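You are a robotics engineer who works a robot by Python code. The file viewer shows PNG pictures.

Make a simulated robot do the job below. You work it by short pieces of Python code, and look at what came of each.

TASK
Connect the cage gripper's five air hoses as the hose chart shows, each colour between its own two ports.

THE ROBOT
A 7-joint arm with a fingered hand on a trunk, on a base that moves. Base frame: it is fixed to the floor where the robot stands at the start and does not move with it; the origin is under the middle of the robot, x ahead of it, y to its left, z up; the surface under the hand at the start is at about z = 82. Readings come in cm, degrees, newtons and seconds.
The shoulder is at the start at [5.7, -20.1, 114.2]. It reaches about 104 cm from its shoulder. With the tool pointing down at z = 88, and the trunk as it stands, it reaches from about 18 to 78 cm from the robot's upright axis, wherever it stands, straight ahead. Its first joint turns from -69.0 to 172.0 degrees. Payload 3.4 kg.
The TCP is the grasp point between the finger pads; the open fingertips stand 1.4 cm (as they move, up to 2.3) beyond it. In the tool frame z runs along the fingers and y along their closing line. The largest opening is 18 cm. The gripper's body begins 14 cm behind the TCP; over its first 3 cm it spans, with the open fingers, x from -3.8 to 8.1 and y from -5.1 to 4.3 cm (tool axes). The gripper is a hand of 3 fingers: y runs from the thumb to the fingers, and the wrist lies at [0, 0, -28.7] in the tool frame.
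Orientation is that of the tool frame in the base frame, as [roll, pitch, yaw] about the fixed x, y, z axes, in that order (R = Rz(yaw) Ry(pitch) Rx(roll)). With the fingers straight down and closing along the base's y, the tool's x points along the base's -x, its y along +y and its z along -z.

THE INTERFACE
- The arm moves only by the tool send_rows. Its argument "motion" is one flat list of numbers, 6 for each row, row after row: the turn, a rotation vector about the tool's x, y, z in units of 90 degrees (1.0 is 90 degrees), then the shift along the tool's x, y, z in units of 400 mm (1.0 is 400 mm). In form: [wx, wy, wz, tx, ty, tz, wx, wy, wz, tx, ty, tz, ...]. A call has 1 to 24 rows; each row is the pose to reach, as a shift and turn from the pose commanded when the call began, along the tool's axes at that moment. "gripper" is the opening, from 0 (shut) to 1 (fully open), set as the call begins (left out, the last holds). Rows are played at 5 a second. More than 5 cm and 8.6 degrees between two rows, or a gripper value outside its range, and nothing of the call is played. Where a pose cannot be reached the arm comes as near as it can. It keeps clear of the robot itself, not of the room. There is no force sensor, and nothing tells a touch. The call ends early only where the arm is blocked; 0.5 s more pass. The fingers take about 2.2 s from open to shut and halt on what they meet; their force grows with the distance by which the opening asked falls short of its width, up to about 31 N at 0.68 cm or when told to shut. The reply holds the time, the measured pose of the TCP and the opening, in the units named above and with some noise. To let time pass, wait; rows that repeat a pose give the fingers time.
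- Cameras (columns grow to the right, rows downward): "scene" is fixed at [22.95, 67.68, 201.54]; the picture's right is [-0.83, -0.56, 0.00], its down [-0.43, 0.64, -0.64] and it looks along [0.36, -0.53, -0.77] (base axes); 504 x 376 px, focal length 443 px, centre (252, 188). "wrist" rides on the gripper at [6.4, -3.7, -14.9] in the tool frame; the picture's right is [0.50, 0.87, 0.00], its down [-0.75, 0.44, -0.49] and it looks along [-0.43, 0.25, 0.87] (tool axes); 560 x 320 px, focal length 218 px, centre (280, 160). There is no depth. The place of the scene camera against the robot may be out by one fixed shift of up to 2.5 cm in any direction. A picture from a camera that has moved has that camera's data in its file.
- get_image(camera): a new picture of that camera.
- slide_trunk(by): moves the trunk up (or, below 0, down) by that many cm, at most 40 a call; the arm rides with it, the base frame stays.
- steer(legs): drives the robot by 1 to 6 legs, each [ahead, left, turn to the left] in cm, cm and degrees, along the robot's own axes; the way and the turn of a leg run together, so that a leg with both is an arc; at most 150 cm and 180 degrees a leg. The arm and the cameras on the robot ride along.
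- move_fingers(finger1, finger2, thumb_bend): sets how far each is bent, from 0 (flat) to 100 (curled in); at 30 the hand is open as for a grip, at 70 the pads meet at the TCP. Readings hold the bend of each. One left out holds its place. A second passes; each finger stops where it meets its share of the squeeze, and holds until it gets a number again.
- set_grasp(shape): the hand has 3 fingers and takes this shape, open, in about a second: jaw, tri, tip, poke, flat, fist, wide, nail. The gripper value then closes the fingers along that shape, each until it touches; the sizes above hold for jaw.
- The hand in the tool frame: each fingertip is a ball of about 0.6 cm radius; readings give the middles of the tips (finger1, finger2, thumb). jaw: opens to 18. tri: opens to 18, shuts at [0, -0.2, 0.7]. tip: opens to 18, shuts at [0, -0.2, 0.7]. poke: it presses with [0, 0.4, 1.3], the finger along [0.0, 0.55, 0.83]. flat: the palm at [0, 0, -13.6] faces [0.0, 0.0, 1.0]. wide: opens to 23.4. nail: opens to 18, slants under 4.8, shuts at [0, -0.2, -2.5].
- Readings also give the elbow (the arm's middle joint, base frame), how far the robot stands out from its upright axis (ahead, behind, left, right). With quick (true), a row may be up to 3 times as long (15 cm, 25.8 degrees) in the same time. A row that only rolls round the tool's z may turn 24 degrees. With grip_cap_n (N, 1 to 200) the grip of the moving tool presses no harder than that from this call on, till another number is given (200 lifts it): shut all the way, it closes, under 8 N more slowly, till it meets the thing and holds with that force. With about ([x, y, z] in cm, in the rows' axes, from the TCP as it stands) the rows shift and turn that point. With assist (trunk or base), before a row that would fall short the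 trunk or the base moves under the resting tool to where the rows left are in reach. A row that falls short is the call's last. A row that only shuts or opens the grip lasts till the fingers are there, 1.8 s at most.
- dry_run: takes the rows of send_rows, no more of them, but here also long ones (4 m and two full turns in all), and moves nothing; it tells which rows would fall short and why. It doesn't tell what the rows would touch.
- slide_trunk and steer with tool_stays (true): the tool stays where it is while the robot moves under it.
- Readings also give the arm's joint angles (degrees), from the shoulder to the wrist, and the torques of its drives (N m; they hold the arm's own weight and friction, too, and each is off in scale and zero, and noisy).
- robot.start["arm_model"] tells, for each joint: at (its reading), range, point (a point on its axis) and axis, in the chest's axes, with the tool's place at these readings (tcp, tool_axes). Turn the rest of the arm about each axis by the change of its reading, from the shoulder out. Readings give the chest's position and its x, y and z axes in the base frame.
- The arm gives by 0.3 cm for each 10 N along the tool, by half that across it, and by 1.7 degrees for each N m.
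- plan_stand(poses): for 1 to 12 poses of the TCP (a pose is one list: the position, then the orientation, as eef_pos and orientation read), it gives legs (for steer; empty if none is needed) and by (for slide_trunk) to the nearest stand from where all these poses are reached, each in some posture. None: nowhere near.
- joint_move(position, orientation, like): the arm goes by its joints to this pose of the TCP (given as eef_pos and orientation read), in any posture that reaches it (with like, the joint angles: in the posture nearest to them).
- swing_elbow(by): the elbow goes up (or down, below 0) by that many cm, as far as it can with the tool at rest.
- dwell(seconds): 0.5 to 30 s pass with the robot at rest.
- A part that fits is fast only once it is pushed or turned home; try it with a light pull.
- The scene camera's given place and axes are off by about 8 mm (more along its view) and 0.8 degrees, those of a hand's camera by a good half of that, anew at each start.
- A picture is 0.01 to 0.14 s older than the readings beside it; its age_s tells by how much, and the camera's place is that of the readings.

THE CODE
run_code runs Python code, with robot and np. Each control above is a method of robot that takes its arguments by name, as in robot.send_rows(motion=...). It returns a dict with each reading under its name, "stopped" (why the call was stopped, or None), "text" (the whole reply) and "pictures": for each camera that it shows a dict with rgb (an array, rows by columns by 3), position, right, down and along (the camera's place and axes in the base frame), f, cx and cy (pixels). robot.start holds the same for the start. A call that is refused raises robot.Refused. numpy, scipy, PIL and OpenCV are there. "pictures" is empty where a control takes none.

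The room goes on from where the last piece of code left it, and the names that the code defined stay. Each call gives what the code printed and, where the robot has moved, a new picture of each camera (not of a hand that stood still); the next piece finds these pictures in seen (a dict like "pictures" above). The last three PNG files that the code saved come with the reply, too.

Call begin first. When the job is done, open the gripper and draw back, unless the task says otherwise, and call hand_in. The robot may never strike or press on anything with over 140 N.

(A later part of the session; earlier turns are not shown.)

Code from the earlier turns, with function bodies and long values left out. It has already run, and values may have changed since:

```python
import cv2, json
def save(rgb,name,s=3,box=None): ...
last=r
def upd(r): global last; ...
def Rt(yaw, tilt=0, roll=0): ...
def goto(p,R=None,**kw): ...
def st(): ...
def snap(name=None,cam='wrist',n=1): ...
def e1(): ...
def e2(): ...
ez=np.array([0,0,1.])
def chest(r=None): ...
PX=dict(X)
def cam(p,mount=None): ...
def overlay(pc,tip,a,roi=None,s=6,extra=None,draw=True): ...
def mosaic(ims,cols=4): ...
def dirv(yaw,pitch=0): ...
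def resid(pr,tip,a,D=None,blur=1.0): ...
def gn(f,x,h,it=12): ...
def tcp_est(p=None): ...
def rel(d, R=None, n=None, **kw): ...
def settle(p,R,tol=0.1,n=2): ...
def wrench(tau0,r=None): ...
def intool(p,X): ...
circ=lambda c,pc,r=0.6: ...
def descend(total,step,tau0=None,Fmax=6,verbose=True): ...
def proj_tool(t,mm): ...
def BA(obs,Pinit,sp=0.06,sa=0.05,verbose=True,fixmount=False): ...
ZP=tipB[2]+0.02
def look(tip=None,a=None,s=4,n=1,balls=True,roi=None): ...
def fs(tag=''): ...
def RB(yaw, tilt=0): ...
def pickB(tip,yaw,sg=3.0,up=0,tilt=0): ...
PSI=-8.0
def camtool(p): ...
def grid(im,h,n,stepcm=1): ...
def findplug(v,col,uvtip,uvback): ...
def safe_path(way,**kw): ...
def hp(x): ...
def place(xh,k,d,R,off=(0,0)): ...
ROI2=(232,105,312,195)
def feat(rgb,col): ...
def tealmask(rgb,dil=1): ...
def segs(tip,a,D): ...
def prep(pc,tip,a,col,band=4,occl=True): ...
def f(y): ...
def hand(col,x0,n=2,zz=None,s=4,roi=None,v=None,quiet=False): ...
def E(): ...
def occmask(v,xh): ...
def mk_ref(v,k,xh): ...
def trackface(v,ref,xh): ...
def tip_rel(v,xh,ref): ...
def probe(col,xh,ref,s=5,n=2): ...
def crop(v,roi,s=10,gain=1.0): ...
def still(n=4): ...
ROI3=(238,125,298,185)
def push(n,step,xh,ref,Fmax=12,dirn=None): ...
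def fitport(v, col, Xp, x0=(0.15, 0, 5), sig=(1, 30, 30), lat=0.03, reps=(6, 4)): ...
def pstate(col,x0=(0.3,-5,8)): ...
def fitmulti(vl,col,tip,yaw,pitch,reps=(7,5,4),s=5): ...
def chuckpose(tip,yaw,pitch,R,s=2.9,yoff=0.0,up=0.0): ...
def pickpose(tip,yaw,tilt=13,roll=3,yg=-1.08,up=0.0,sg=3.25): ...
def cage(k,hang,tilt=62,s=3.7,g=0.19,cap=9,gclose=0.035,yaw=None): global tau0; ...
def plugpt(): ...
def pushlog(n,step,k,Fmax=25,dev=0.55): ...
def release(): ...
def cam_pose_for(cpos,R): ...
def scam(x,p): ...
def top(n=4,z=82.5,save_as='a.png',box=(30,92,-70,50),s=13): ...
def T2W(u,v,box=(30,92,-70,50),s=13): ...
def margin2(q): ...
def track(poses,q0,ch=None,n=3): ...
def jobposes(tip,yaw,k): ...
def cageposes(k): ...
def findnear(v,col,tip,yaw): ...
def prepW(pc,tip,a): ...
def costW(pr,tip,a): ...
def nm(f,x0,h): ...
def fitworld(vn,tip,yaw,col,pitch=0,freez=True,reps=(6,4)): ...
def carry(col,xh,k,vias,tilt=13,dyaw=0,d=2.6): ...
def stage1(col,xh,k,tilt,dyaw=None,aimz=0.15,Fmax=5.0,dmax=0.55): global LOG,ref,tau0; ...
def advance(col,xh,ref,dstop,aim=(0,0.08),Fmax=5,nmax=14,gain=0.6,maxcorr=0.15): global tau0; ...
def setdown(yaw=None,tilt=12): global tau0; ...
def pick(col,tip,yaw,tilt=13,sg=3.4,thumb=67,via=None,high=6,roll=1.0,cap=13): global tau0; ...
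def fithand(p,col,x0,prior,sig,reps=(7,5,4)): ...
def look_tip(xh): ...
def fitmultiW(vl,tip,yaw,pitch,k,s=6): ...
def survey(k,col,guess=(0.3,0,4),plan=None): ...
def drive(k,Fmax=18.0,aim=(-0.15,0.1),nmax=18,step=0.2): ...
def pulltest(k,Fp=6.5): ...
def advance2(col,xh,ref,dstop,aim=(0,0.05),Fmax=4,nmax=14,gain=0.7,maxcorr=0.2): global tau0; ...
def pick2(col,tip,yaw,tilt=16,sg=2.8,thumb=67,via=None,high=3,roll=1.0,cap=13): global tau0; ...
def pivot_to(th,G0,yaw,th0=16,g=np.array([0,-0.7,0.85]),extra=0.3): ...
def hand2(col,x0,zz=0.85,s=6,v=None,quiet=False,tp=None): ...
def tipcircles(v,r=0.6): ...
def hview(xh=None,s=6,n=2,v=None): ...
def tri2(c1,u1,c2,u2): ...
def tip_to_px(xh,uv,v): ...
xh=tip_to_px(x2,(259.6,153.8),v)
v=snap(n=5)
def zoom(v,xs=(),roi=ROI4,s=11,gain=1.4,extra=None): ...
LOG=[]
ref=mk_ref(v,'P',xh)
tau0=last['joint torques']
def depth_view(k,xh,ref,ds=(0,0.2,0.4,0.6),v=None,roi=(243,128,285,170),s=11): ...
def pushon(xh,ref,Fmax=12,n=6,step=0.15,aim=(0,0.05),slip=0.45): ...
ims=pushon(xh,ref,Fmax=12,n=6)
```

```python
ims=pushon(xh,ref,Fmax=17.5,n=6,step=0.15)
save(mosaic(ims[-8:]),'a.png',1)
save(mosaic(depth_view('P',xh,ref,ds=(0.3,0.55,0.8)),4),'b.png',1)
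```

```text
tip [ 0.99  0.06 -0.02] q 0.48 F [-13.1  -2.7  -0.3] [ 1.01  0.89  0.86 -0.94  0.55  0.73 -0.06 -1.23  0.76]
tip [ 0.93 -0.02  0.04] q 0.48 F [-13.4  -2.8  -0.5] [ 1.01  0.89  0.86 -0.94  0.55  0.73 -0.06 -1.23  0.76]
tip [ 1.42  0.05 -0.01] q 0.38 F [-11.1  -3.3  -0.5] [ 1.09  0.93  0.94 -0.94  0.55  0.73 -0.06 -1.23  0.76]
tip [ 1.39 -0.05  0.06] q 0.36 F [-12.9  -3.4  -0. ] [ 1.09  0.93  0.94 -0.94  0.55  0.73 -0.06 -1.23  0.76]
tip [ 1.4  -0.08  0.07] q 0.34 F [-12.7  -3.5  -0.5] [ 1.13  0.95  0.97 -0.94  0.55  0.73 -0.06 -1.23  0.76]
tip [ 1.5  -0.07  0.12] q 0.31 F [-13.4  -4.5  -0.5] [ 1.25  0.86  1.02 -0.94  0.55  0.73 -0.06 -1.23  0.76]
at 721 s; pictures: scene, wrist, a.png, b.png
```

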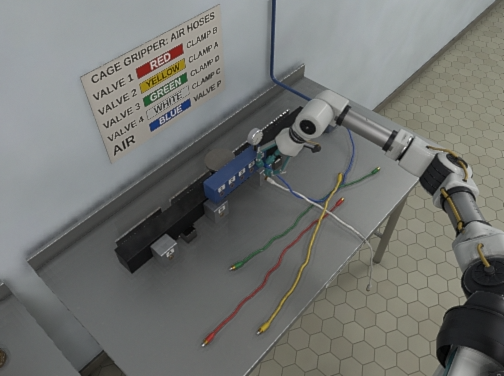

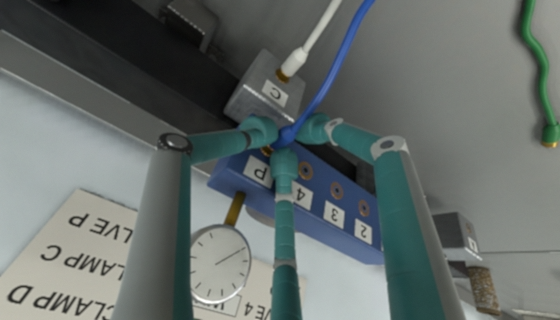

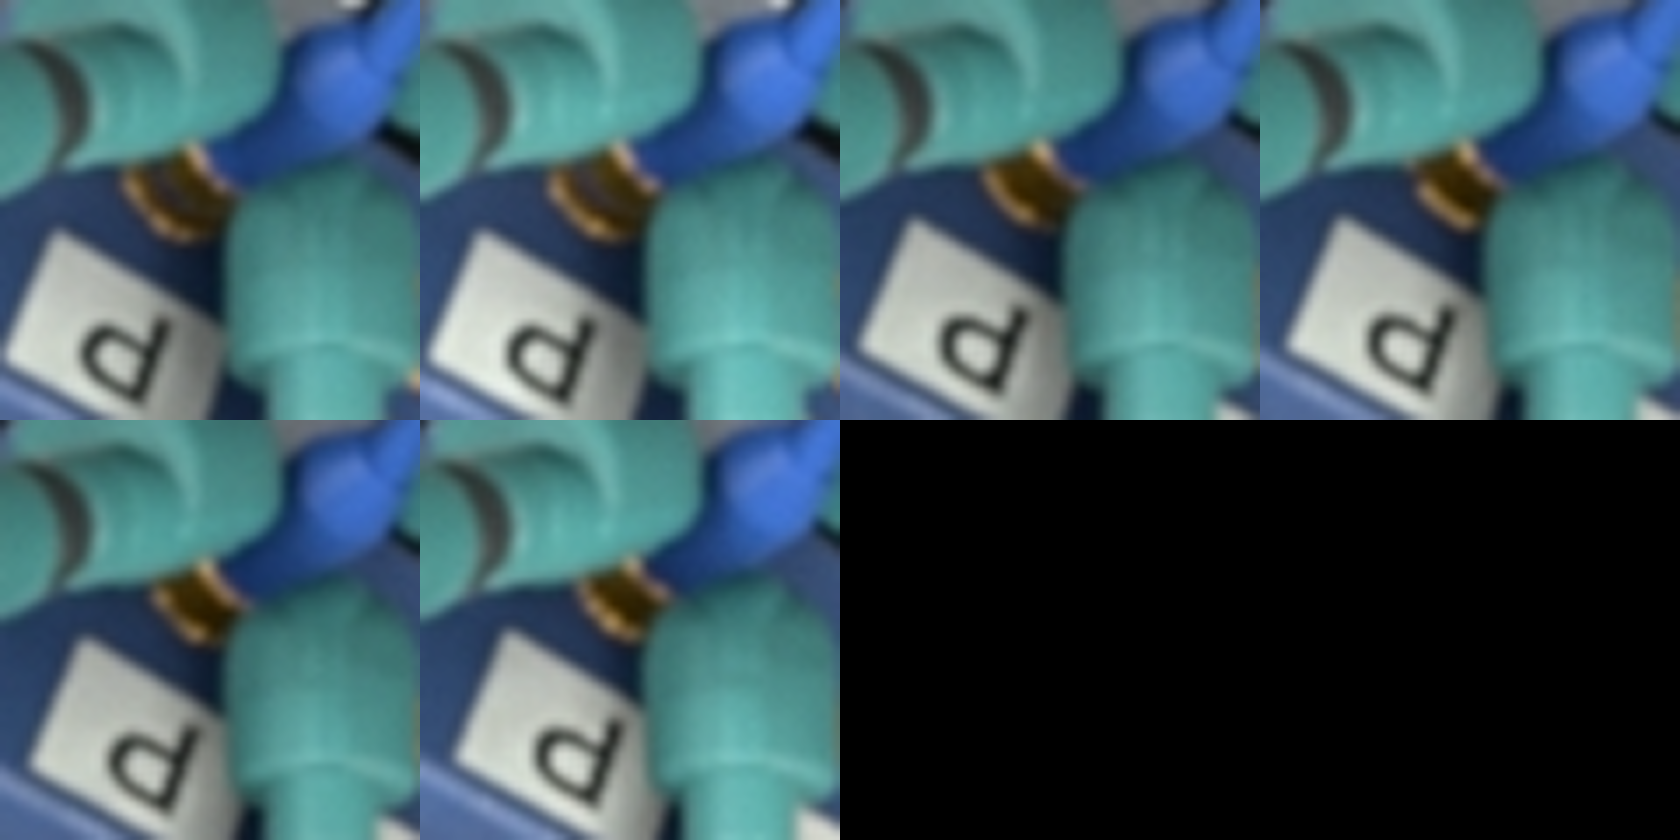

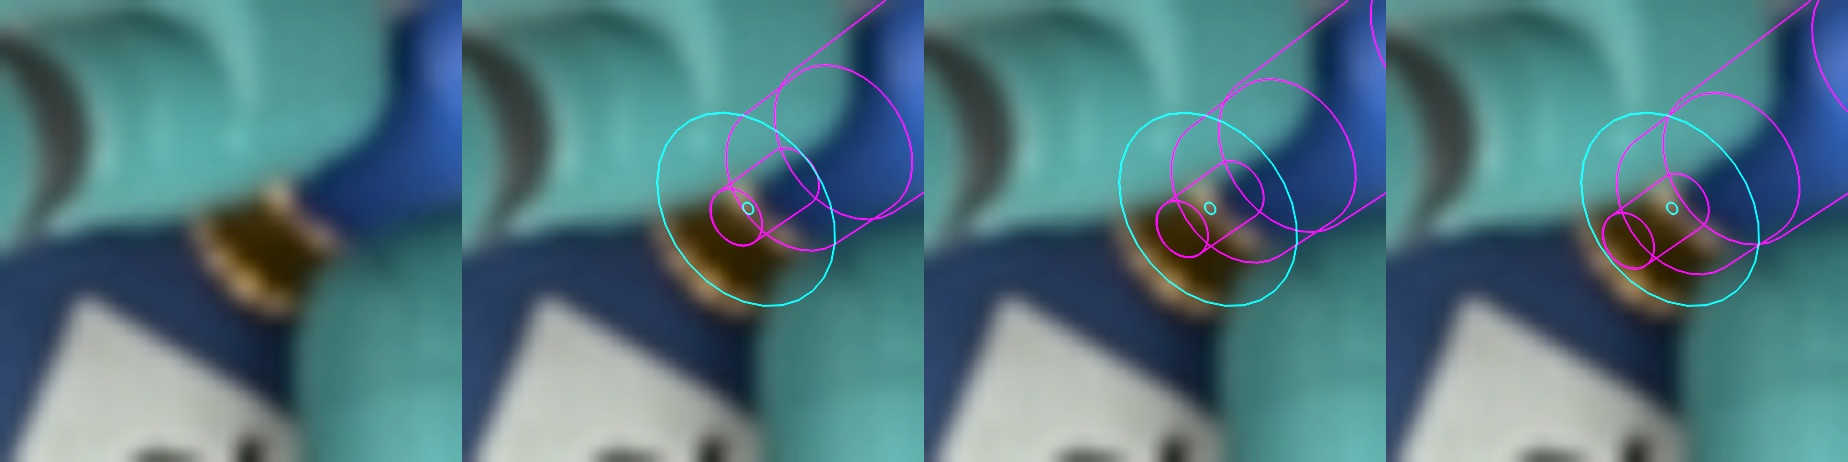

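```python
def pull2(xh,ref,Fp=5.5,n=8):
    rel(-0.6*e1(),step=0.25);ims=[]
    for i in range(n):
        v=snap(n=2);d,w,q=tip_rel(v,xh,ref);F=E()@wrench(tau0)
        print('pull',d,'F',F.round(1),np.array(last['fingertips']).ravel());ims.append(crop(v,ROI3,7,1.6))
        if F[0]>Fp: break
        rel(-0.17*e1())
    rel(0.3*e1(),step=0.2)
    return ims
ims=pull2(xh,ref);save(mosaic(ims[-4:]),'a.png',1)
```

```text
pull [ 1.41 -0.05  0.12] F [-3.7 -4.  -1.2] [ 1.12  0.82  0.96 -0.94  0.55  0.73 -0.06 -1.23  0.76]
pull [ 1.28 -0.07  0.17] F [-1.  -2.8 -1.1] [ 1.07  0.74  1.01 -1.13  0.62  0.81 -0.06 -1.23  0.76]
pull [1.4  0.02 0.08] F [ 1.5 -3.7 -1. ] [ 1.07  0.74  1.01 -1.11  0.53  0.8   0.06 -1.26  0.68]
pull [1.26 0.1  0.11] F [ 4.4 -3.3 -0.9] [ 1.03  0.74  0.85 -1.24  0.48  0.93 -0.02 -1.33  0.81]
pull [1.11 0.14 0.12] F [ 7.3 -2.9 -0.6] [ 0.87  0.83  0.85 -1.27  0.32  0.89 -0.02 -1.33  0.81]
at 725 s; pictures: scene, wrist, a.png
```

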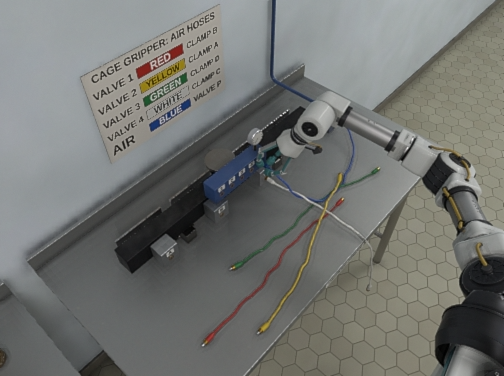

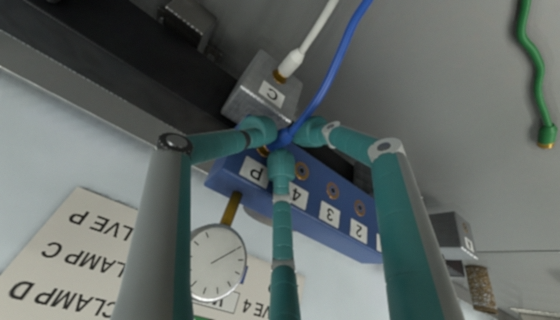

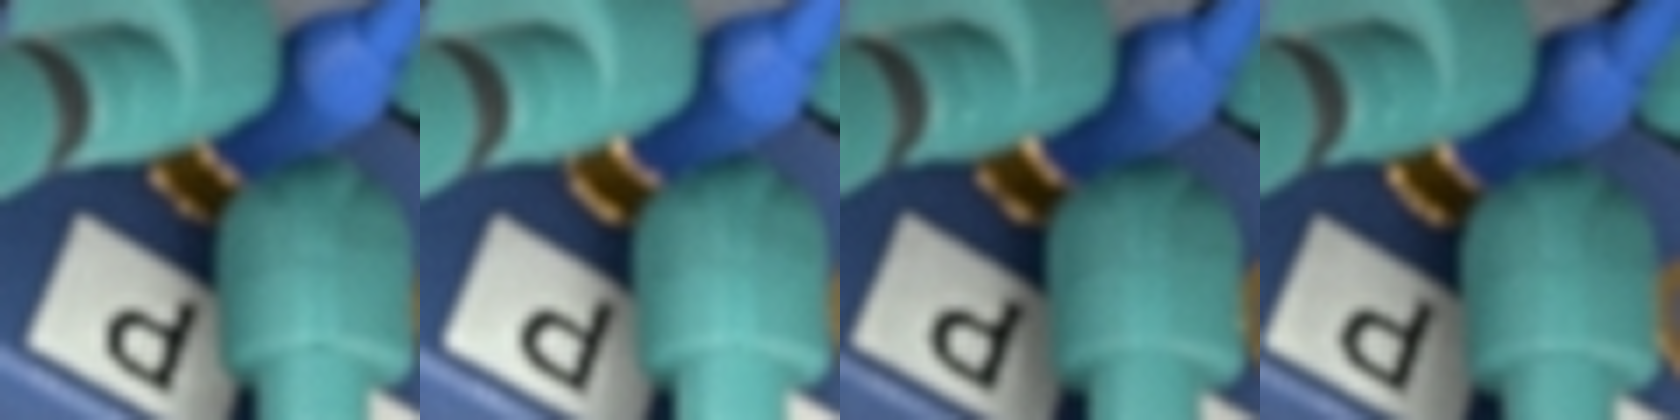

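```python
def release2():
    upd(robot.move_fingers(thumb_bend=58,finger1=64,finger2=66));fs()
    rel(E().T@np.array([-0.7,0.55,0.1]),step=0.4)
    rel(E().T@np.array([-0.6,0.1,2.2]),step=0.6)
    rel(E().T@np.array([-1.5,0,2.0]),step=0.8)
    upd(robot.send_rows(motion=[0]*6,gripper=0.3))
release2()
x,ims,hv=survey('P','blue',(0.8,0,1));save(mosaic(ims),'a.png',1.2)
safe_path([(np.array([56,-30,112.]),Rt(10,10))],step=3);top(save_as='b.png')
```

```text
[72.84, -14.33, 96.59] [64.0, 66.0, 57.0] [[1.74, 1.02, 0.82], [-1.28, 0.69, 0.79], [0.01, -3.54, 0.71]] 3.37 F [-0.63 -0.52  0.86]
tip in port axes [ 0.53 -0.48  0.81] yaw rel -6.7 pitch 9.3
at 734 s; pictures: scene, wrist, a.png, b.png
```

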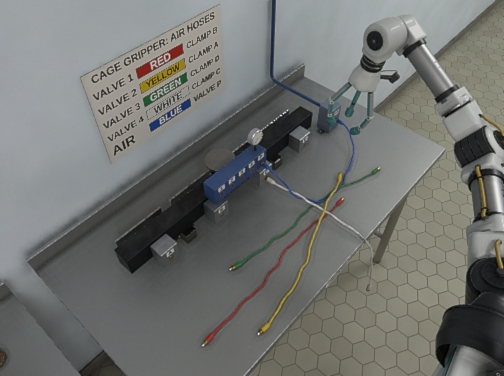

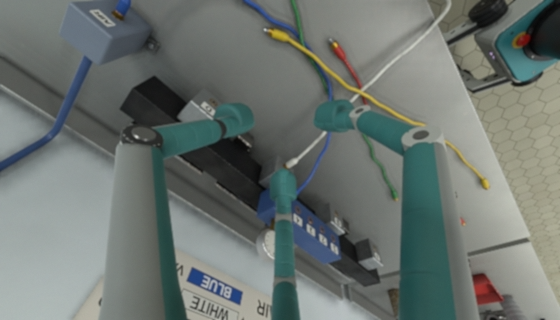

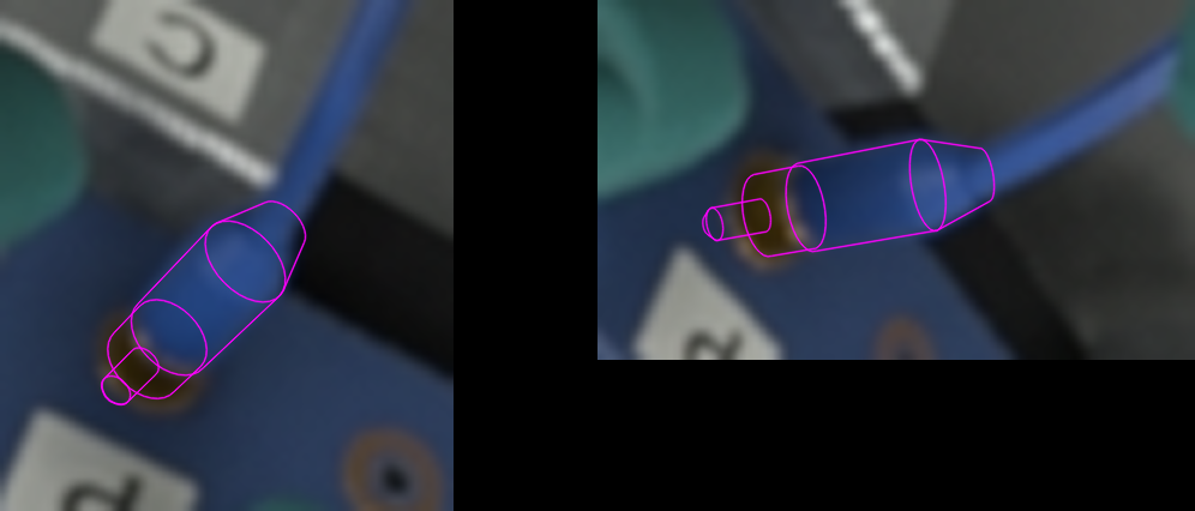

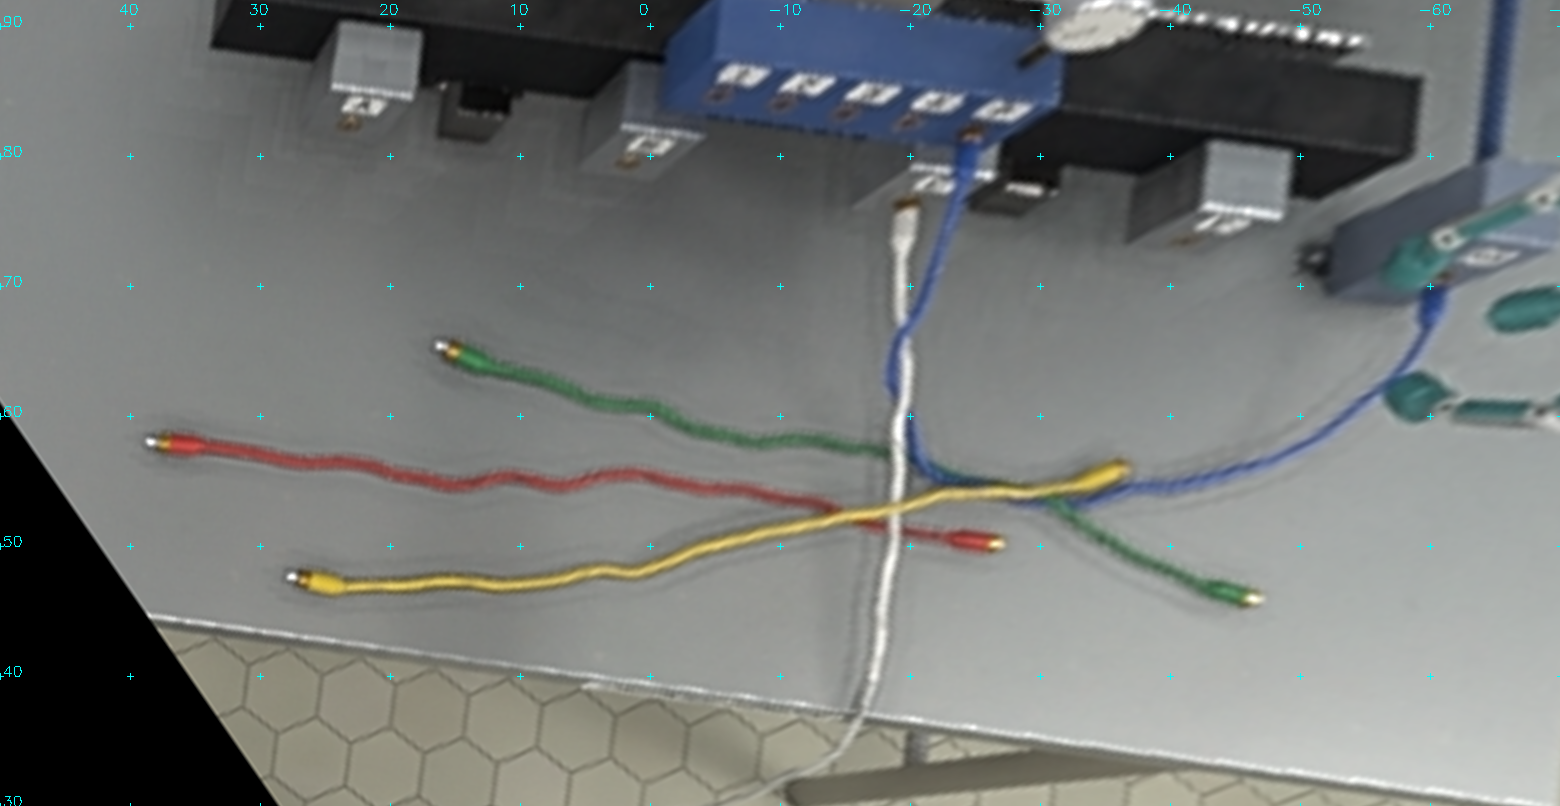

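```python
def job2(tip,yaw,k):
    p,R=pickpose(tip,yaw,20,0,sg=2.95)
    return [(p+[0,0,8],R),(p,R),(p+[0,0,5],Rt(yaw,33)),(PX[k]-9*e1()+[0,0,1],Rt(PSI+9,33)),(PX[k]-2*e1()+[0,0,1],Rt(PSI+9,28))]
tipg=np.array([65.6,16.7,ZP]);yg_=72
qs,w,e=track(job2(tipg,yg_,'3'),last['joint angles'],chest());print(qs,w,e)
p,R=pickpose(tipg,yg_,20,0,sg=2.95)
safe_path([(np.array([56,-5,110.]),Rt(35,15)),(p+[-2,0,18],R),(p+[0,0,9],R)],step=2.5);st()
v=snap(n=3);tip,yaw,im=findnear(v,'green',tipg,yg_);save(im,'a.png',1.2)
```

```text
[array([ 72.72,  53.05, -75.47,  84.38, -87.29,  73.63,  45.7 ]), array([ 68.17,  51.43, -80.08,  80.48, -88.03,  65.21,  42.23]), array([ 62.86,  57.85, -72.75,  83.46, -76.49,  60.52,  32.88]), array([  70.42,   71.78,  -69.77,   97.29, -110.64,   60.86,  116.72]), array([  77.63,   60.51,  -74.39,   77.52, -105.05,   64.91,  106.36])] 41.3672000066574 1.0571449241384562e-13
pos [63.63, 13.99, 92.68] ori [179.9, 19.9, -108.0] w 5.3 q [56.4, 47.2, -47.0, 85.9, -101.0, 88.4, 46.2] base [4.47, 33.32, -0.2] trunk [-37.0, 17.2]
plug [65.63 16.41 82.7  68.64  0.18] score 0.25 from guess [ 0.03 -0.29 -0.  ]
at 740 s; pictures: scene, wrist, a.png
```

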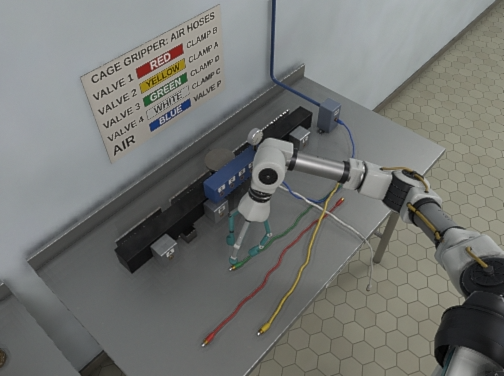

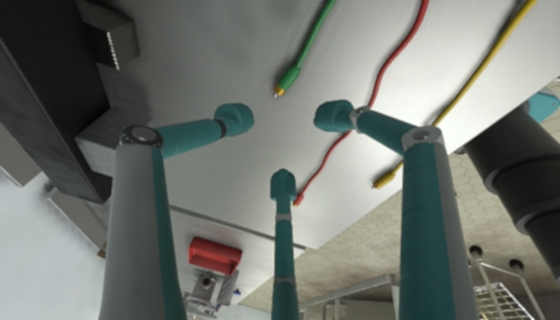

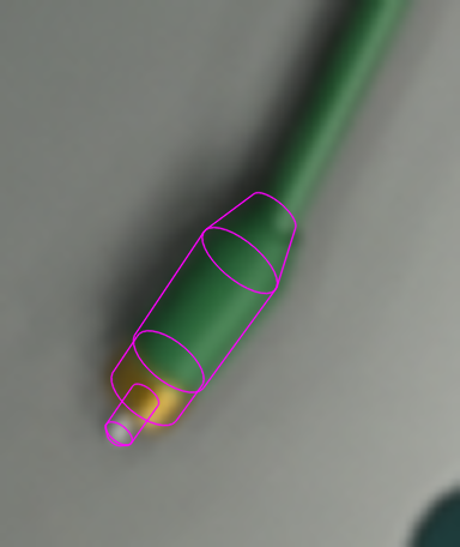

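```python
col='green'
def pick3a(col,tip,yaw,sg=2.95,**kw):
    tip,yaw,ims0=pick2(col,tip,yaw,tilt=20,sg=sg,roll=0,cap=16,**kw)
    ims=[hview(s=5)]
    rel([0,0,0.3],step=0.3);upd(robot.move_fingers(thumb_bend=67));fs();ims.append(hview(s=5))
    upd(robot.move_fingers(thumb_bend=68));fs();ims.append(hview(s=5))
    rel([0,0,1.0],step=0.4);fs();xh,im,v=hand2(col,[-0.3,0.9,2.95,-5,22],zz=0.95);ims.append(hview(xh,s=5,v=v))
    save(mosaic(ims,4),'a.png',1.1)
    return tip,yaw,xh
tip,yaw,xh=pick3a(col,tip,yaw)
```

```text
refit [65.71 16.55 82.69 68.15  0.6 ] res 0.059 moved [ 0.08  0.13 -0.  ]
touch z 83.63 nominal 83.69 F [-2.8 -2.4  5.9] plug in tool [-0.03 -1.09  1.01]
 [63.52, 13.69, 83.68] [70.0, 69.0, 66.0] [[0.58, 0.51, 0.77], [-0.74, 0.35, 0.82], [-0.02, -1.67, 0.78]] 0.71 F [-1.89 -3.09  6.34]
 [63.52, 13.82, 83.7] [69.0, 69.0, 66.0] [[0.61, 0.6, 0.89], [-0.55, 0.61, 0.81], [0.06, -1.51, 0.76]] 0.71 F [0.24 0.14 2.11]
 [63.5, 13.77, 83.66] [69.0, 69.0, 67.0] [[0.51, 0.59, 0.88], [-0.7, 0.37, 0.81], [-0.01, -1.58, 0.91]] 0.77 F [-0.97 -1.27  0.84]
 [63.43, 13.82, 84.65] [69.0, 69.0, 67.0] [[0.52, 0.66, 0.88], [-0.7, 0.37, 0.81], [-0.01, -1.58, 0.91]] 0.78 F [-0.19 -0.19 -1.32]
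hand [-0.36  1.07  2.88 -4.84 17.24  4.62] res 0.070 | world tip [65.26 16.66 83.7 ] yaw 63.3 pitch 2.9
at 758 s; pictures: scene, wrist, a.png
```

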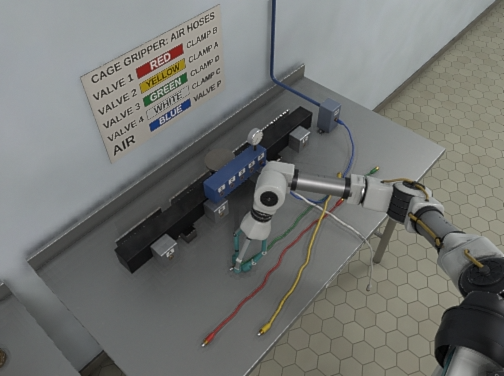

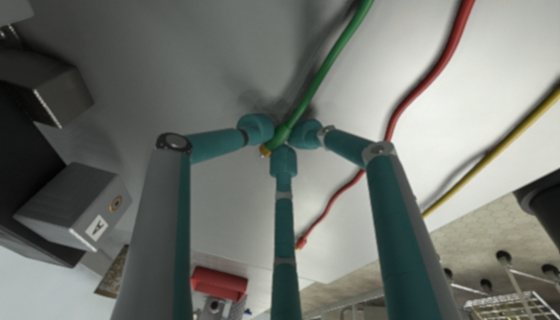

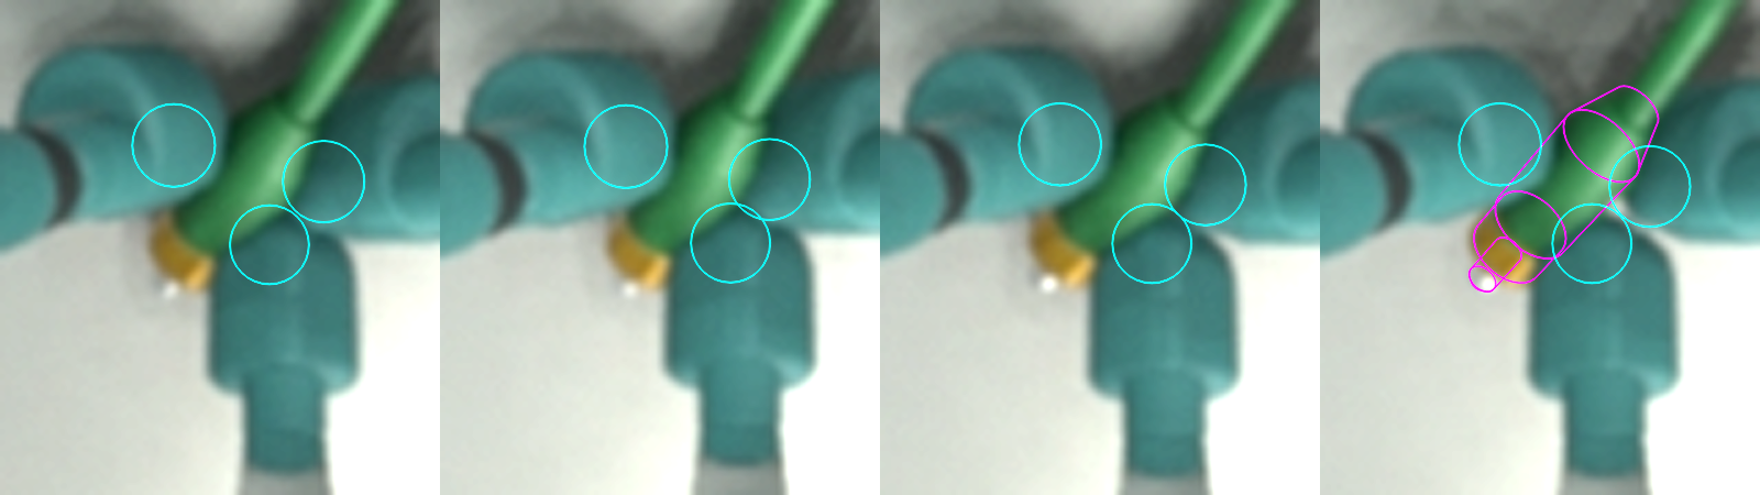

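```python
g=np.array([0,-0.4,0.95]);pe,Re=tcp_est();G1=pe+Re@g;print(G1)
G1[2]=83.35;R=Rt(yaw,36,0);goto(G1-R@g,R,step=0.4,astep=2);fs()
xh,im,v=hand2(col,xh,zz=0.95);ims=[hview(xh,s=5,v=v)]
upd(robot.move_fingers(finger1=66));fs();xh,im,v=hand2(col,xh,zz=0.95);ims.append(hview(xh,s=5,v=v))
upd(robot.move_fingers(thumb_bend=68));fs();xh,im,v=hand2(col,xh,zz=0.95);ims.append(hview(xh,s=5,v=v))
save(mosaic(ims,4),'a.png',1.1)
```

```text
[63.99 14.03 83.67]
 [63.56, 13.66, 84.05] [69.0, 69.0, 67.0] [[0.52, 0.66, 0.88], [-0.7, 0.37, 0.81], [-0.01, -1.58, 0.91]] 0.78 F [ 3.27  3.11 -0.47]
hand [-0.31  1.18  2.95 -5.25 20.37  5.18] res 0.072 | world tip [65.46 16.68 83.96] yaw 62.6 pitch 15.5
 [63.55, 13.66, 84.04] [68.0, 71.0, 68.0] [[0.59, 0.83, 0.9], [-0.71, -0.28, 0.56], [-0.06, -1.34, 0.85]] 0.64 F [ 5.05  3.74 -1.39]
hand [-0.56  0.91  2.89 -8.6  22.93  5.65] res 0.074 | world tip [65.77 16.35 84.06] yaw 59.2 pitch 12.9
 [63.53, 13.65, 84.07] [67.0, 70.0, 67.0] [[0.86, 0.6, 0.96], [-0.46, 0.18, 0.67], [-0.03, -1.64, 0.94]] 0.9 F [3.15 3.31 1.56]
hand [ -0.52   1.02   2.6  -10.28 -47.11  14.49] res 0.074 | world tip [64.83 14.09 85.86] yaw 11.6 pitch 77.5
at 764 s; pictures: scene, wrist, a.png
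```

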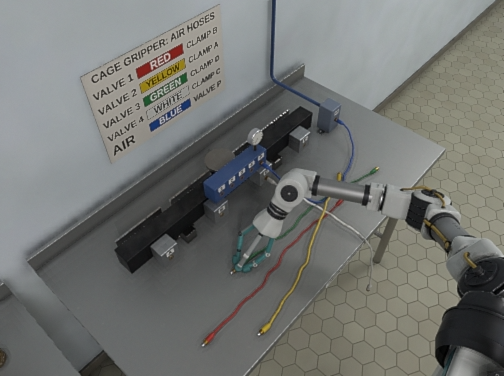

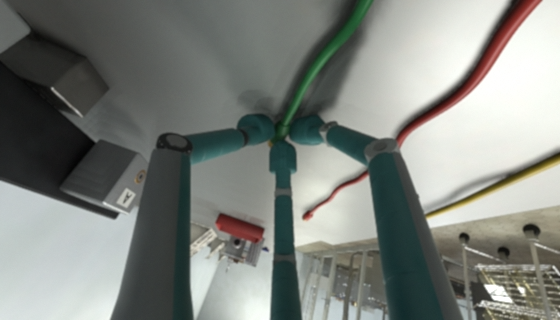

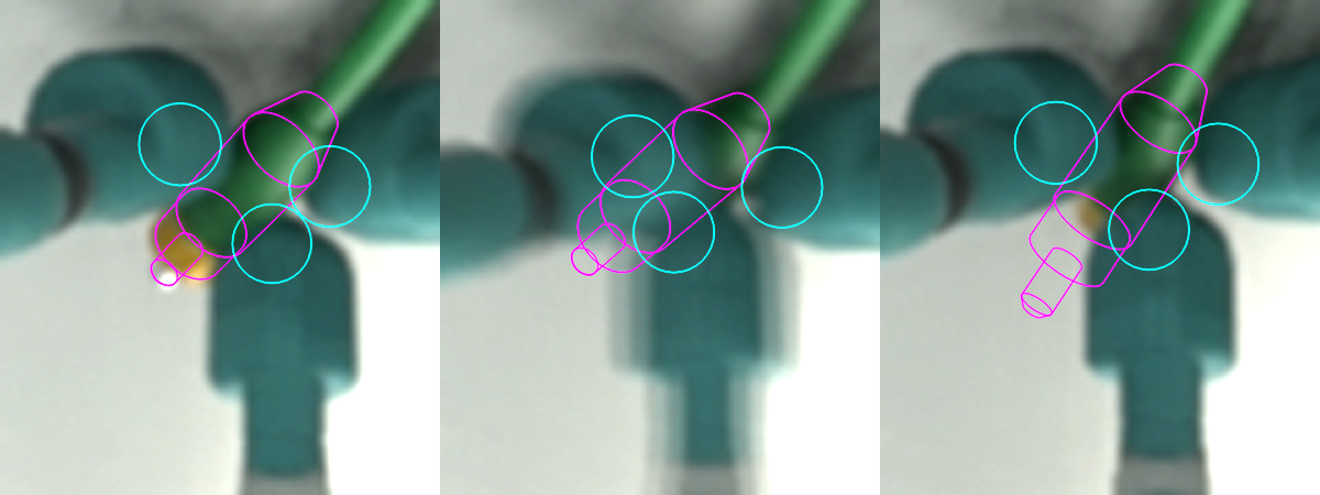

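```python
def pick4(col,tip,yaw,tilt=18,sg=3.1,roll=1.5,cap=16,Fz=9.0,high=3,via=None,zt=0.78):
    global tau0
    upd(robot.send_rows(motion=[0]*6,grip_cap_n=cap))
    upd(robot.move_fingers(finger1=70,finger2=70,thumb_bend=61))
    p,R=pickpose(tip,yaw,tilt,roll,sg=sg,up=2.2)
    safe_path((via or [])+[(p+[0,0,high],R),(p,R)],step=2);settle(p,R,tol=0.15,n=1)
    v2=snap(n=2);x,s=fitworld([v2],tip,yaw,col,freez=False);print('refit',x,'res %.3f'%s,'moved',x[:3]-tip)
    ims=[cv2.resize(overlay(cam(v2),x[:3],dirv(x[3]),ROI2,s=5),None,fx=1,fy=1)]
    if np.linalg.norm(x[:3]-tip)>0.9 or abs(x[3]-yaw)>12:
        save(mosaic(ims),'a.png',1.5);raise RuntimeError('plug not where expected')
    tip=x[:3].copy();yaw=x[3]
    p,R=pickpose(tip,yaw,tilt,roll,sg=sg,up=1.1);settle(p,R,tol=0.08)
    rel([0,0,-0.55]);tau0=last['joint torques']
    for i in range(16):
        rel([0,0,-0.08]);F=wrench(tau0)
        if F[2]>2: print('  z',round(tcp_est()[0][2],2),F.round(1),last['fingertips'])
        if F[2]>Fz : break
    v=snap();print('touch z',round(tcp_est(v)[0][2],2),'nominal',round(p[2]-1.1,2),'F',F.round(1),'plug in tool',intool(v,tip-dirv(yaw)*sg))
    for i in range(3):
        upd(robot.move_fingers(thumb_bend=68));upd(robot.dwell(seconds=0.5));fs()
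        if last['fingertips'][2][1]>-2.0: break
        rel([0,0,0.08])
    ims.append(hview(s=5))
    rel([0,0,0.45],step=0.25);upd(robot.move_fingers(thumb_bend=68));fs();ims.append(hview(s=5))
    rel([0,0,0.8],step=0.4);fs();xh,im,v=hand2(col,[-0.3,0.9,sg,-5,tilt+2],zz=0.9);ims.append(hview(xh,s=5,v=v))
    save(mosaic(ims,4),'a.png',1.1)
    return tip,yaw,xh
def refind(col,tip,yaw,tilt=18):
    upd(robot.move_fingers(thumb_bend=60,finger1=64,finger2=64))
    rel([0,0,2.5],step=0.6)
    p,R=pickpose(tip,yaw,tilt,1,sg=3.0)
    safe_path([(p+[0,0,7],R)],step=1.5)
    v=snap(n=3);tip,yaw,im=findnear(v,col,tip,yaw);save(im,'b.png',1.0)
    return tip,yaw
tip,yaw=refind(col,tip,yaw)
tip,yaw,xh=pick4(col,tip,yaw)
```

```text
plug [64.82 17.37 82.69 79.28  0.24] score 0.21 from guess [-0.89  0.82  0.  ]
refit [64.76 17.17 82.69 77.33  0.26] res 0.067 moved [-0.06 -0.19 -0.01]
  z 83.62 [-1.7 -1.3  3.1] [[0.52, 0.29, 0.64], [-0.65, 0.43, 0.83], [-0.04, -2.53, 0.78]]
  z 83.52 [0.2 0.1 2.3] [[0.52, 0.29, 0.64], [-0.65, 0.43, 0.83], [0.05, -2.7, 0.69]]
  z 83.56 [1.1 0.4 4.3] [[0.59, 0.4, 0.7], [-0.65, 0.43, 0.83], [-0.02, -2.59, 0.71]]
  z 83.56 [-3.2 -2.3  7.6] [[0.37, 0.24, 0.69], [-0.79, 0.32, 0.85], [0.02, -2.67, 0.71]]
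  z 83.62 [0.  0.3 7.3] [[0.69, 0.29, 0.61], [-0.61, 0.46, 0.75], [-0.06, -2.62, 0.69]]
  z 83.63 [-2.6 -0.7  9.1] [[0.61, 0.31, 0.77], [-0.61, 0.46, 0.75], [0.0, -2.59, 0.75]]
touch z 83.63 nominal 83.67 F [-2.6 -0.7  9.1] plug in tool [ 0.16 -0.97  0.92]
 [63.25, 14.01, 83.74] [70.0, 70.0, 64.0] [[0.59, 0.42, 0.76], [-0.61, 0.46, 0.75], [0.04, -2.35, 0.97]] 1.28 F [ 3.39 -2.42 10.36]
 [63.04, 14.13, 83.63] [70.0, 70.0, 66.0] [[0.52, 0.39, 0.64], [-0.61, 0.4, 0.73], [-0.01, -1.69, 0.79]] 0.71 F [-0.78 -1.43  7.87]
 [63.07, 14.15, 83.67] [69.0, 70.0, 67.0] [[0.64, 0.4, 0.86], [-0.44, 0.58, 0.76], [0.0, -1.7, 0.84]] 0.71 F [0.62 0.52 0.93]
 [63.07, 14.09, 84.48] [69.0, 70.0, 67.0] [[0.71, 0.47, 0.95], [-0.44, 0.58, 0.76], [-0.01, -1.6, 0.92]] 0.71 F [ 0.   -0.28 -1.09]
hand [-0.41  0.99  2.8   6.08 15.96 -1.51] res 0.072 | world tip [63.84 17.19 83.56] yaw 83.1 pitch 2.0
at 787 s; pictures: scene, wrist, b.png, a.png
```

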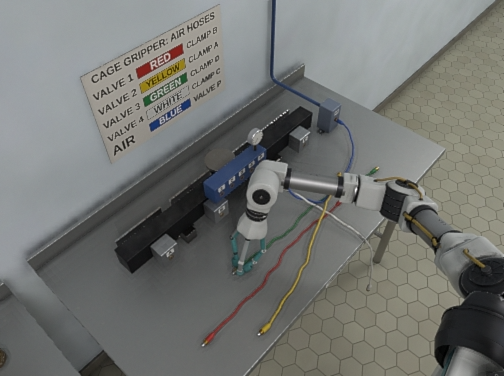

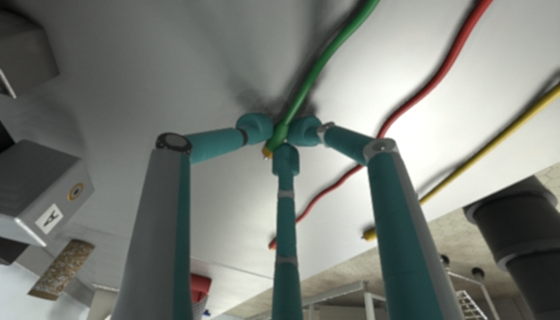

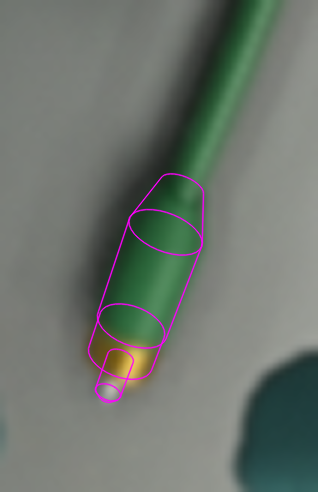

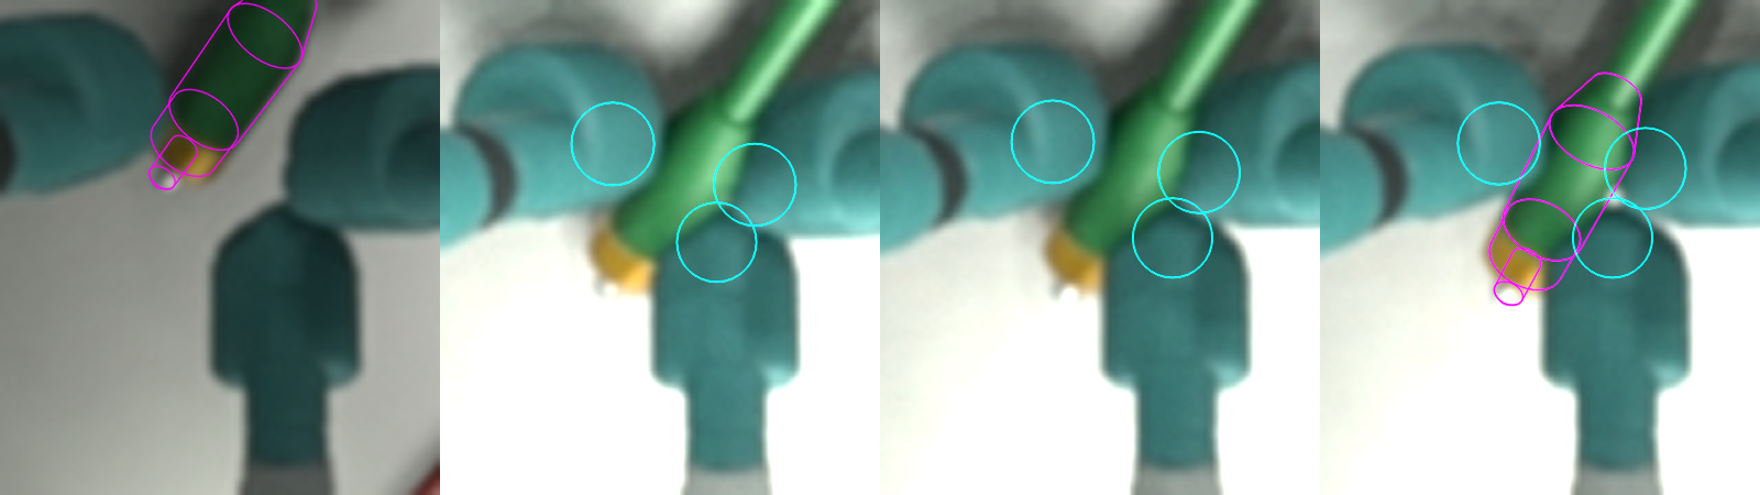

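```python
def pick5(col,tip,yaw,tilt=20,sg=3.25,roll=0.5,cap=16,Fz=3.5,high=3,via=None):
    global tau0
    upd(robot.send_rows(motion=[0]*6,grip_cap_n=cap))
    upd(robot.move_fingers(finger1=70,finger2=70,thumb_bend=60))
    p,R=pickpose(tip,yaw,tilt,roll,sg=sg,up=2.2)
    safe_path((via or [])+[(p+[0,0,high],R),(p,R)],step=2);settle(p,R,tol=0.15,n=1)
    v2=snap(n=2);x,s=fitworld([v2],tip,yaw,col,freez=False);print('refit',x,'res %.3f'%s,'moved',x[:3]-tip)
    ims=[overlay(cam(v2),x[:3],dirv(x[3]),ROI2,s=5)]
    if np.linalg.norm(x[:3]-tip)>0.9 or abs(x[3]-yaw)>12:
        save(mosaic(ims),'a.png',1.5);raise RuntimeError('plug not where expected')
    tip=x[:3].copy();yaw=x[3]
    p,R=pickpose(tip,yaw,tilt,roll,sg=sg,up=1.1);settle(p,R,tol=0.08)
    rel([0,0,-0.55]);tau0=last['joint torques']
    for i in range(16):
        pe=np.mean([tcp_est()[0] for j in range(2)],0);e=p-pe;e[2]=0
        c=np.clip(0.6*e,-0.12,0.12) if np.linalg.norm(e)>0.07 else np.zeros(3)
        rel(c+[0,0,-0.08]);F=wrench(tau0)
        if F[2]>Fz : break
    v=snap();print('touch z',round(tcp_est(v)[0][2],2),'nominal',round(p[2]-1.1,2),'F',F.round(1),'plug in tool',intool(v,tip-dirv(yaw)*sg))
    for i in range(3):
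        upd(robot.move_fingers(thumb_bend=67));upd(robot.dwell(seconds=0.5));fs()
        if last['fingertips'][2][1]>-2.0: break
        rel([0,0,0.08])
    ims.append(hview(s=5))
    rel([0,0,0.3],step=0.3);upd(robot.move_fingers(thumb_bend=67));fs()
    upd(robot.move_fingers(thumb_bend=68));fs();ims.append(hview(s=5))
    rel([0,0,1.0],step=0.4);fs();xh,im,v=hand2(col,[-0.3,0.9,sg,-8,tilt+2],zz=0.9);ims.append(hview(xh,s=5,v=v))
    save(mosaic(ims,4),'a.png',1.1)
    return tip,yaw,xh
rel([0,0,-0.85],step=0.3)
tip,yaw=refind(col,np.array([63.9,17.2,ZP]),83)
tip,yaw,xh=pick5(col,tip,yaw)
```

```text
plug [63.97 17.6  82.69 81.86  0.38] score 0.23 from guess [ 0.07  0.4  -0.  ]
refit [64.04 17.15 82.69 80.24  0.69] res 0.070 moved [ 0.07 -0.45 -0.  ]
touch z 83.47 nominal 83.68 F [0.8 0.7 3.8] plug in tool [-0.02 -1.07  0.83]
 [62.58, 13.61, 83.63] [70.0, 69.0, 67.0] [[0.45, 0.49, 0.79], [-0.67, 0.48, 0.65], [-0.05, -1.58, 0.77]] 0.61 F [ 3.45 -1.1   5.1 ]
 [62.51, 13.7, 83.77] [69.0, 69.0, 67.0] [[0.58, 0.55, 0.92], [-0.6, 0.64, 0.71], [0.05, -1.4, 0.8]] 0.66 F [2.67 1.17 1.73]
 [62.48, 13.68, 83.77] [69.0, 69.0, 68.0] [[0.48, 0.49, 1.01], [-0.72, 0.34, 0.79], [0.03, -1.55, 0.96]] 0.68 F [2.08 1.02 1.83]
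 [62.38, 13.74, 84.49] [68.0, 69.0, 68.0] [[0.75, 0.8, 0.98], [-0.56, 0.77, 0.71], [0.0, -1.3, 0.84]] 0.7 F [ 0.27  0.65 -1.49]
hand [-0.1   1.15  3.35 -3.78 14.32 -1.05] res 0.071 | world tip [63.29 17.44 83.79] yaw 76.7 pitch 5.5
at 808 s; pictures: scene, wrist, b.png, a.png
```

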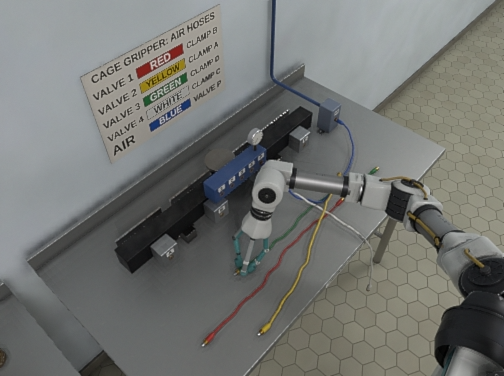

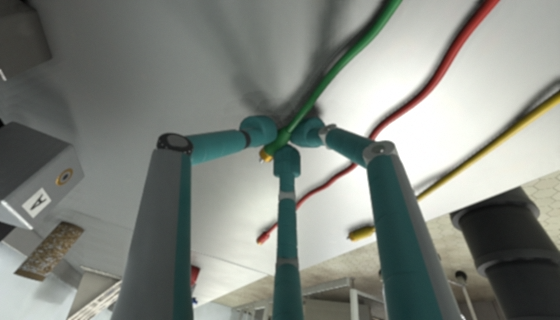

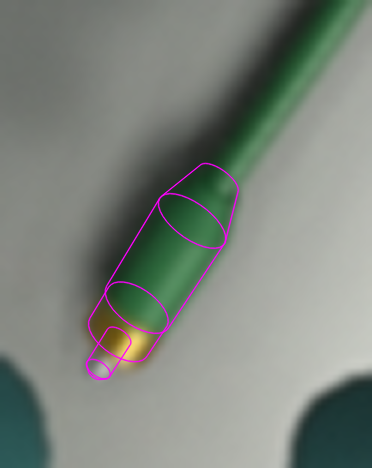

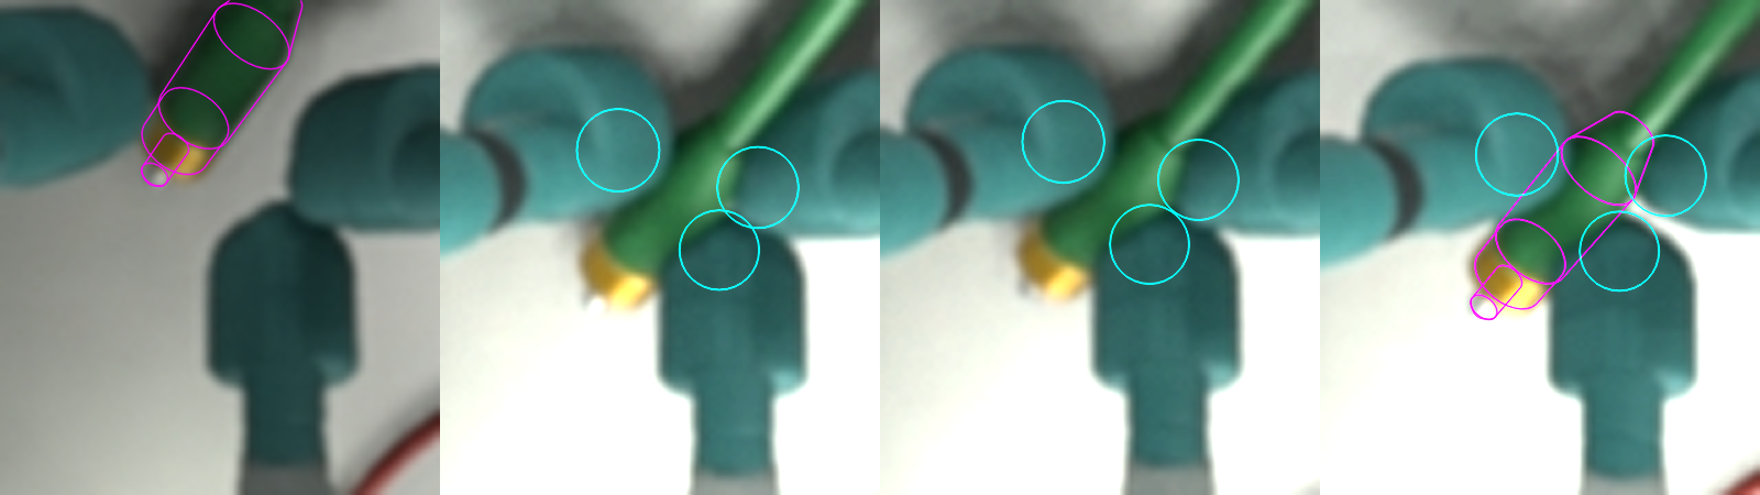

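```python
g=np.array([0,-0.2,0.95]);pe,Re=tcp_est();G1=pe+Re@g;print(G1);ims=[]
for th,z in [(32,83.3),(42,83.4),(50,83.5)]:
    G1[2]=z;R=Rt(yaw,th,0);goto(G1-R@g,R,step=0.4,astep=2);fs()
    xh,im,v=hand2(col,xh,zz=0.95);ims.append(hview(xh,s=5,v=v))
    if last['grip_width']<0.55 or xh[4]>30: break
save(mosaic(ims,4),'a.png',1.1)
```

```text
[62.61 14.12 83.65]
 [62.44, 13.7, 84.19] [68.0, 69.0, 68.0] [[0.76, 0.83, 1.07], [-0.77, 0.67, 0.67], [0.0, -1.3, 0.84]] 0.7 F [ 5.2   3.79 -3.01]
hand [-0.03  1.22  3.48 -6.49 19.3   0.9 ] res 0.079 | world tip [63.57 17.61 83.92] yaw 73.3 pitch 12.5
 [62.28, 13.48, 84.15] [67.0, 69.0, 68.0] [[0.76, 0.83, 1.07], [-0.75, 0.61, 0.7], [0.0, -1.3, 0.64]] 0.72 F [ 6.34  4.87 -2.2 ]
hand [-0.12  1.08  3.52 -5.59 32.65 -7.02] res 0.089 | world tip [63.4  17.62 83.95] yaw 74.6 pitch 9.1
at 812 s; pictures: scene, wrist, a.png
```

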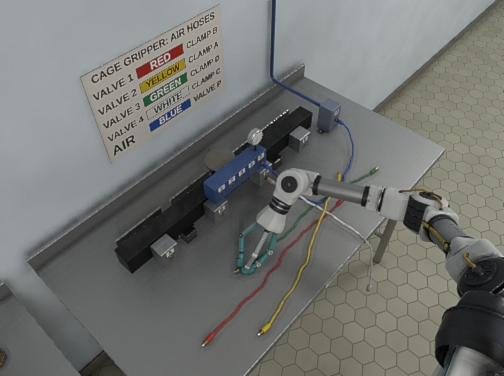

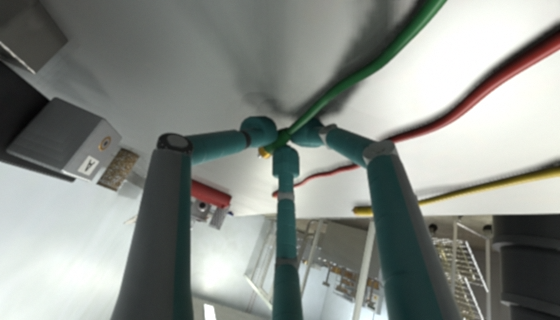

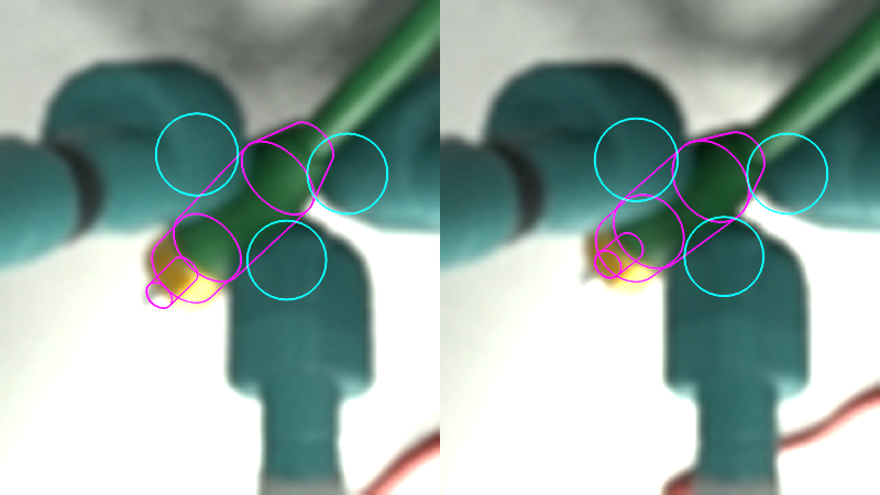

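```python
G1[2]=84.6;R=Rt(yaw,30,0);goto(G1-R@g,R,step=0.4,astep=2.5);fs()
ims=[hview(s=6)]
upd(robot.move_fingers(finger1=70));fs();xh,im,v=hand2(col,np.r_[-0.05,1.1,3.5,-6,24,0],zz=1.0);ims+=[hview(s=6,v=v),hview(xh,s=6,v=v)]
save(mosaic(ims,3),'a.png',1.2)
```

```text
[62.27, 13.68, 85.54] [67.0, 69.0, 67.0] [[0.84, 0.78, 1.12], [-0.75, 0.61, 0.7], [0.01, -1.28, 0.65]] 0.72 F [ 3.66  2.55 -2.32]
 [62.28, 13.68, 85.57] [70.0, 70.0, 68.0] [[0.74, 0.21, 0.68], [-0.52, 0.21, 0.69], [-0.01, -0.97, 0.7]] 0.01 F [ 4.2   3.59 -1.71]
hand [ -0.26   0.97   3.33 -10.33   6.55  19.29] res 0.021 | world tip [63.85 17.05 85.91] yaw 68.9 pitch 23.2
at 814 s; pictures: scene, wrist, a.png
```

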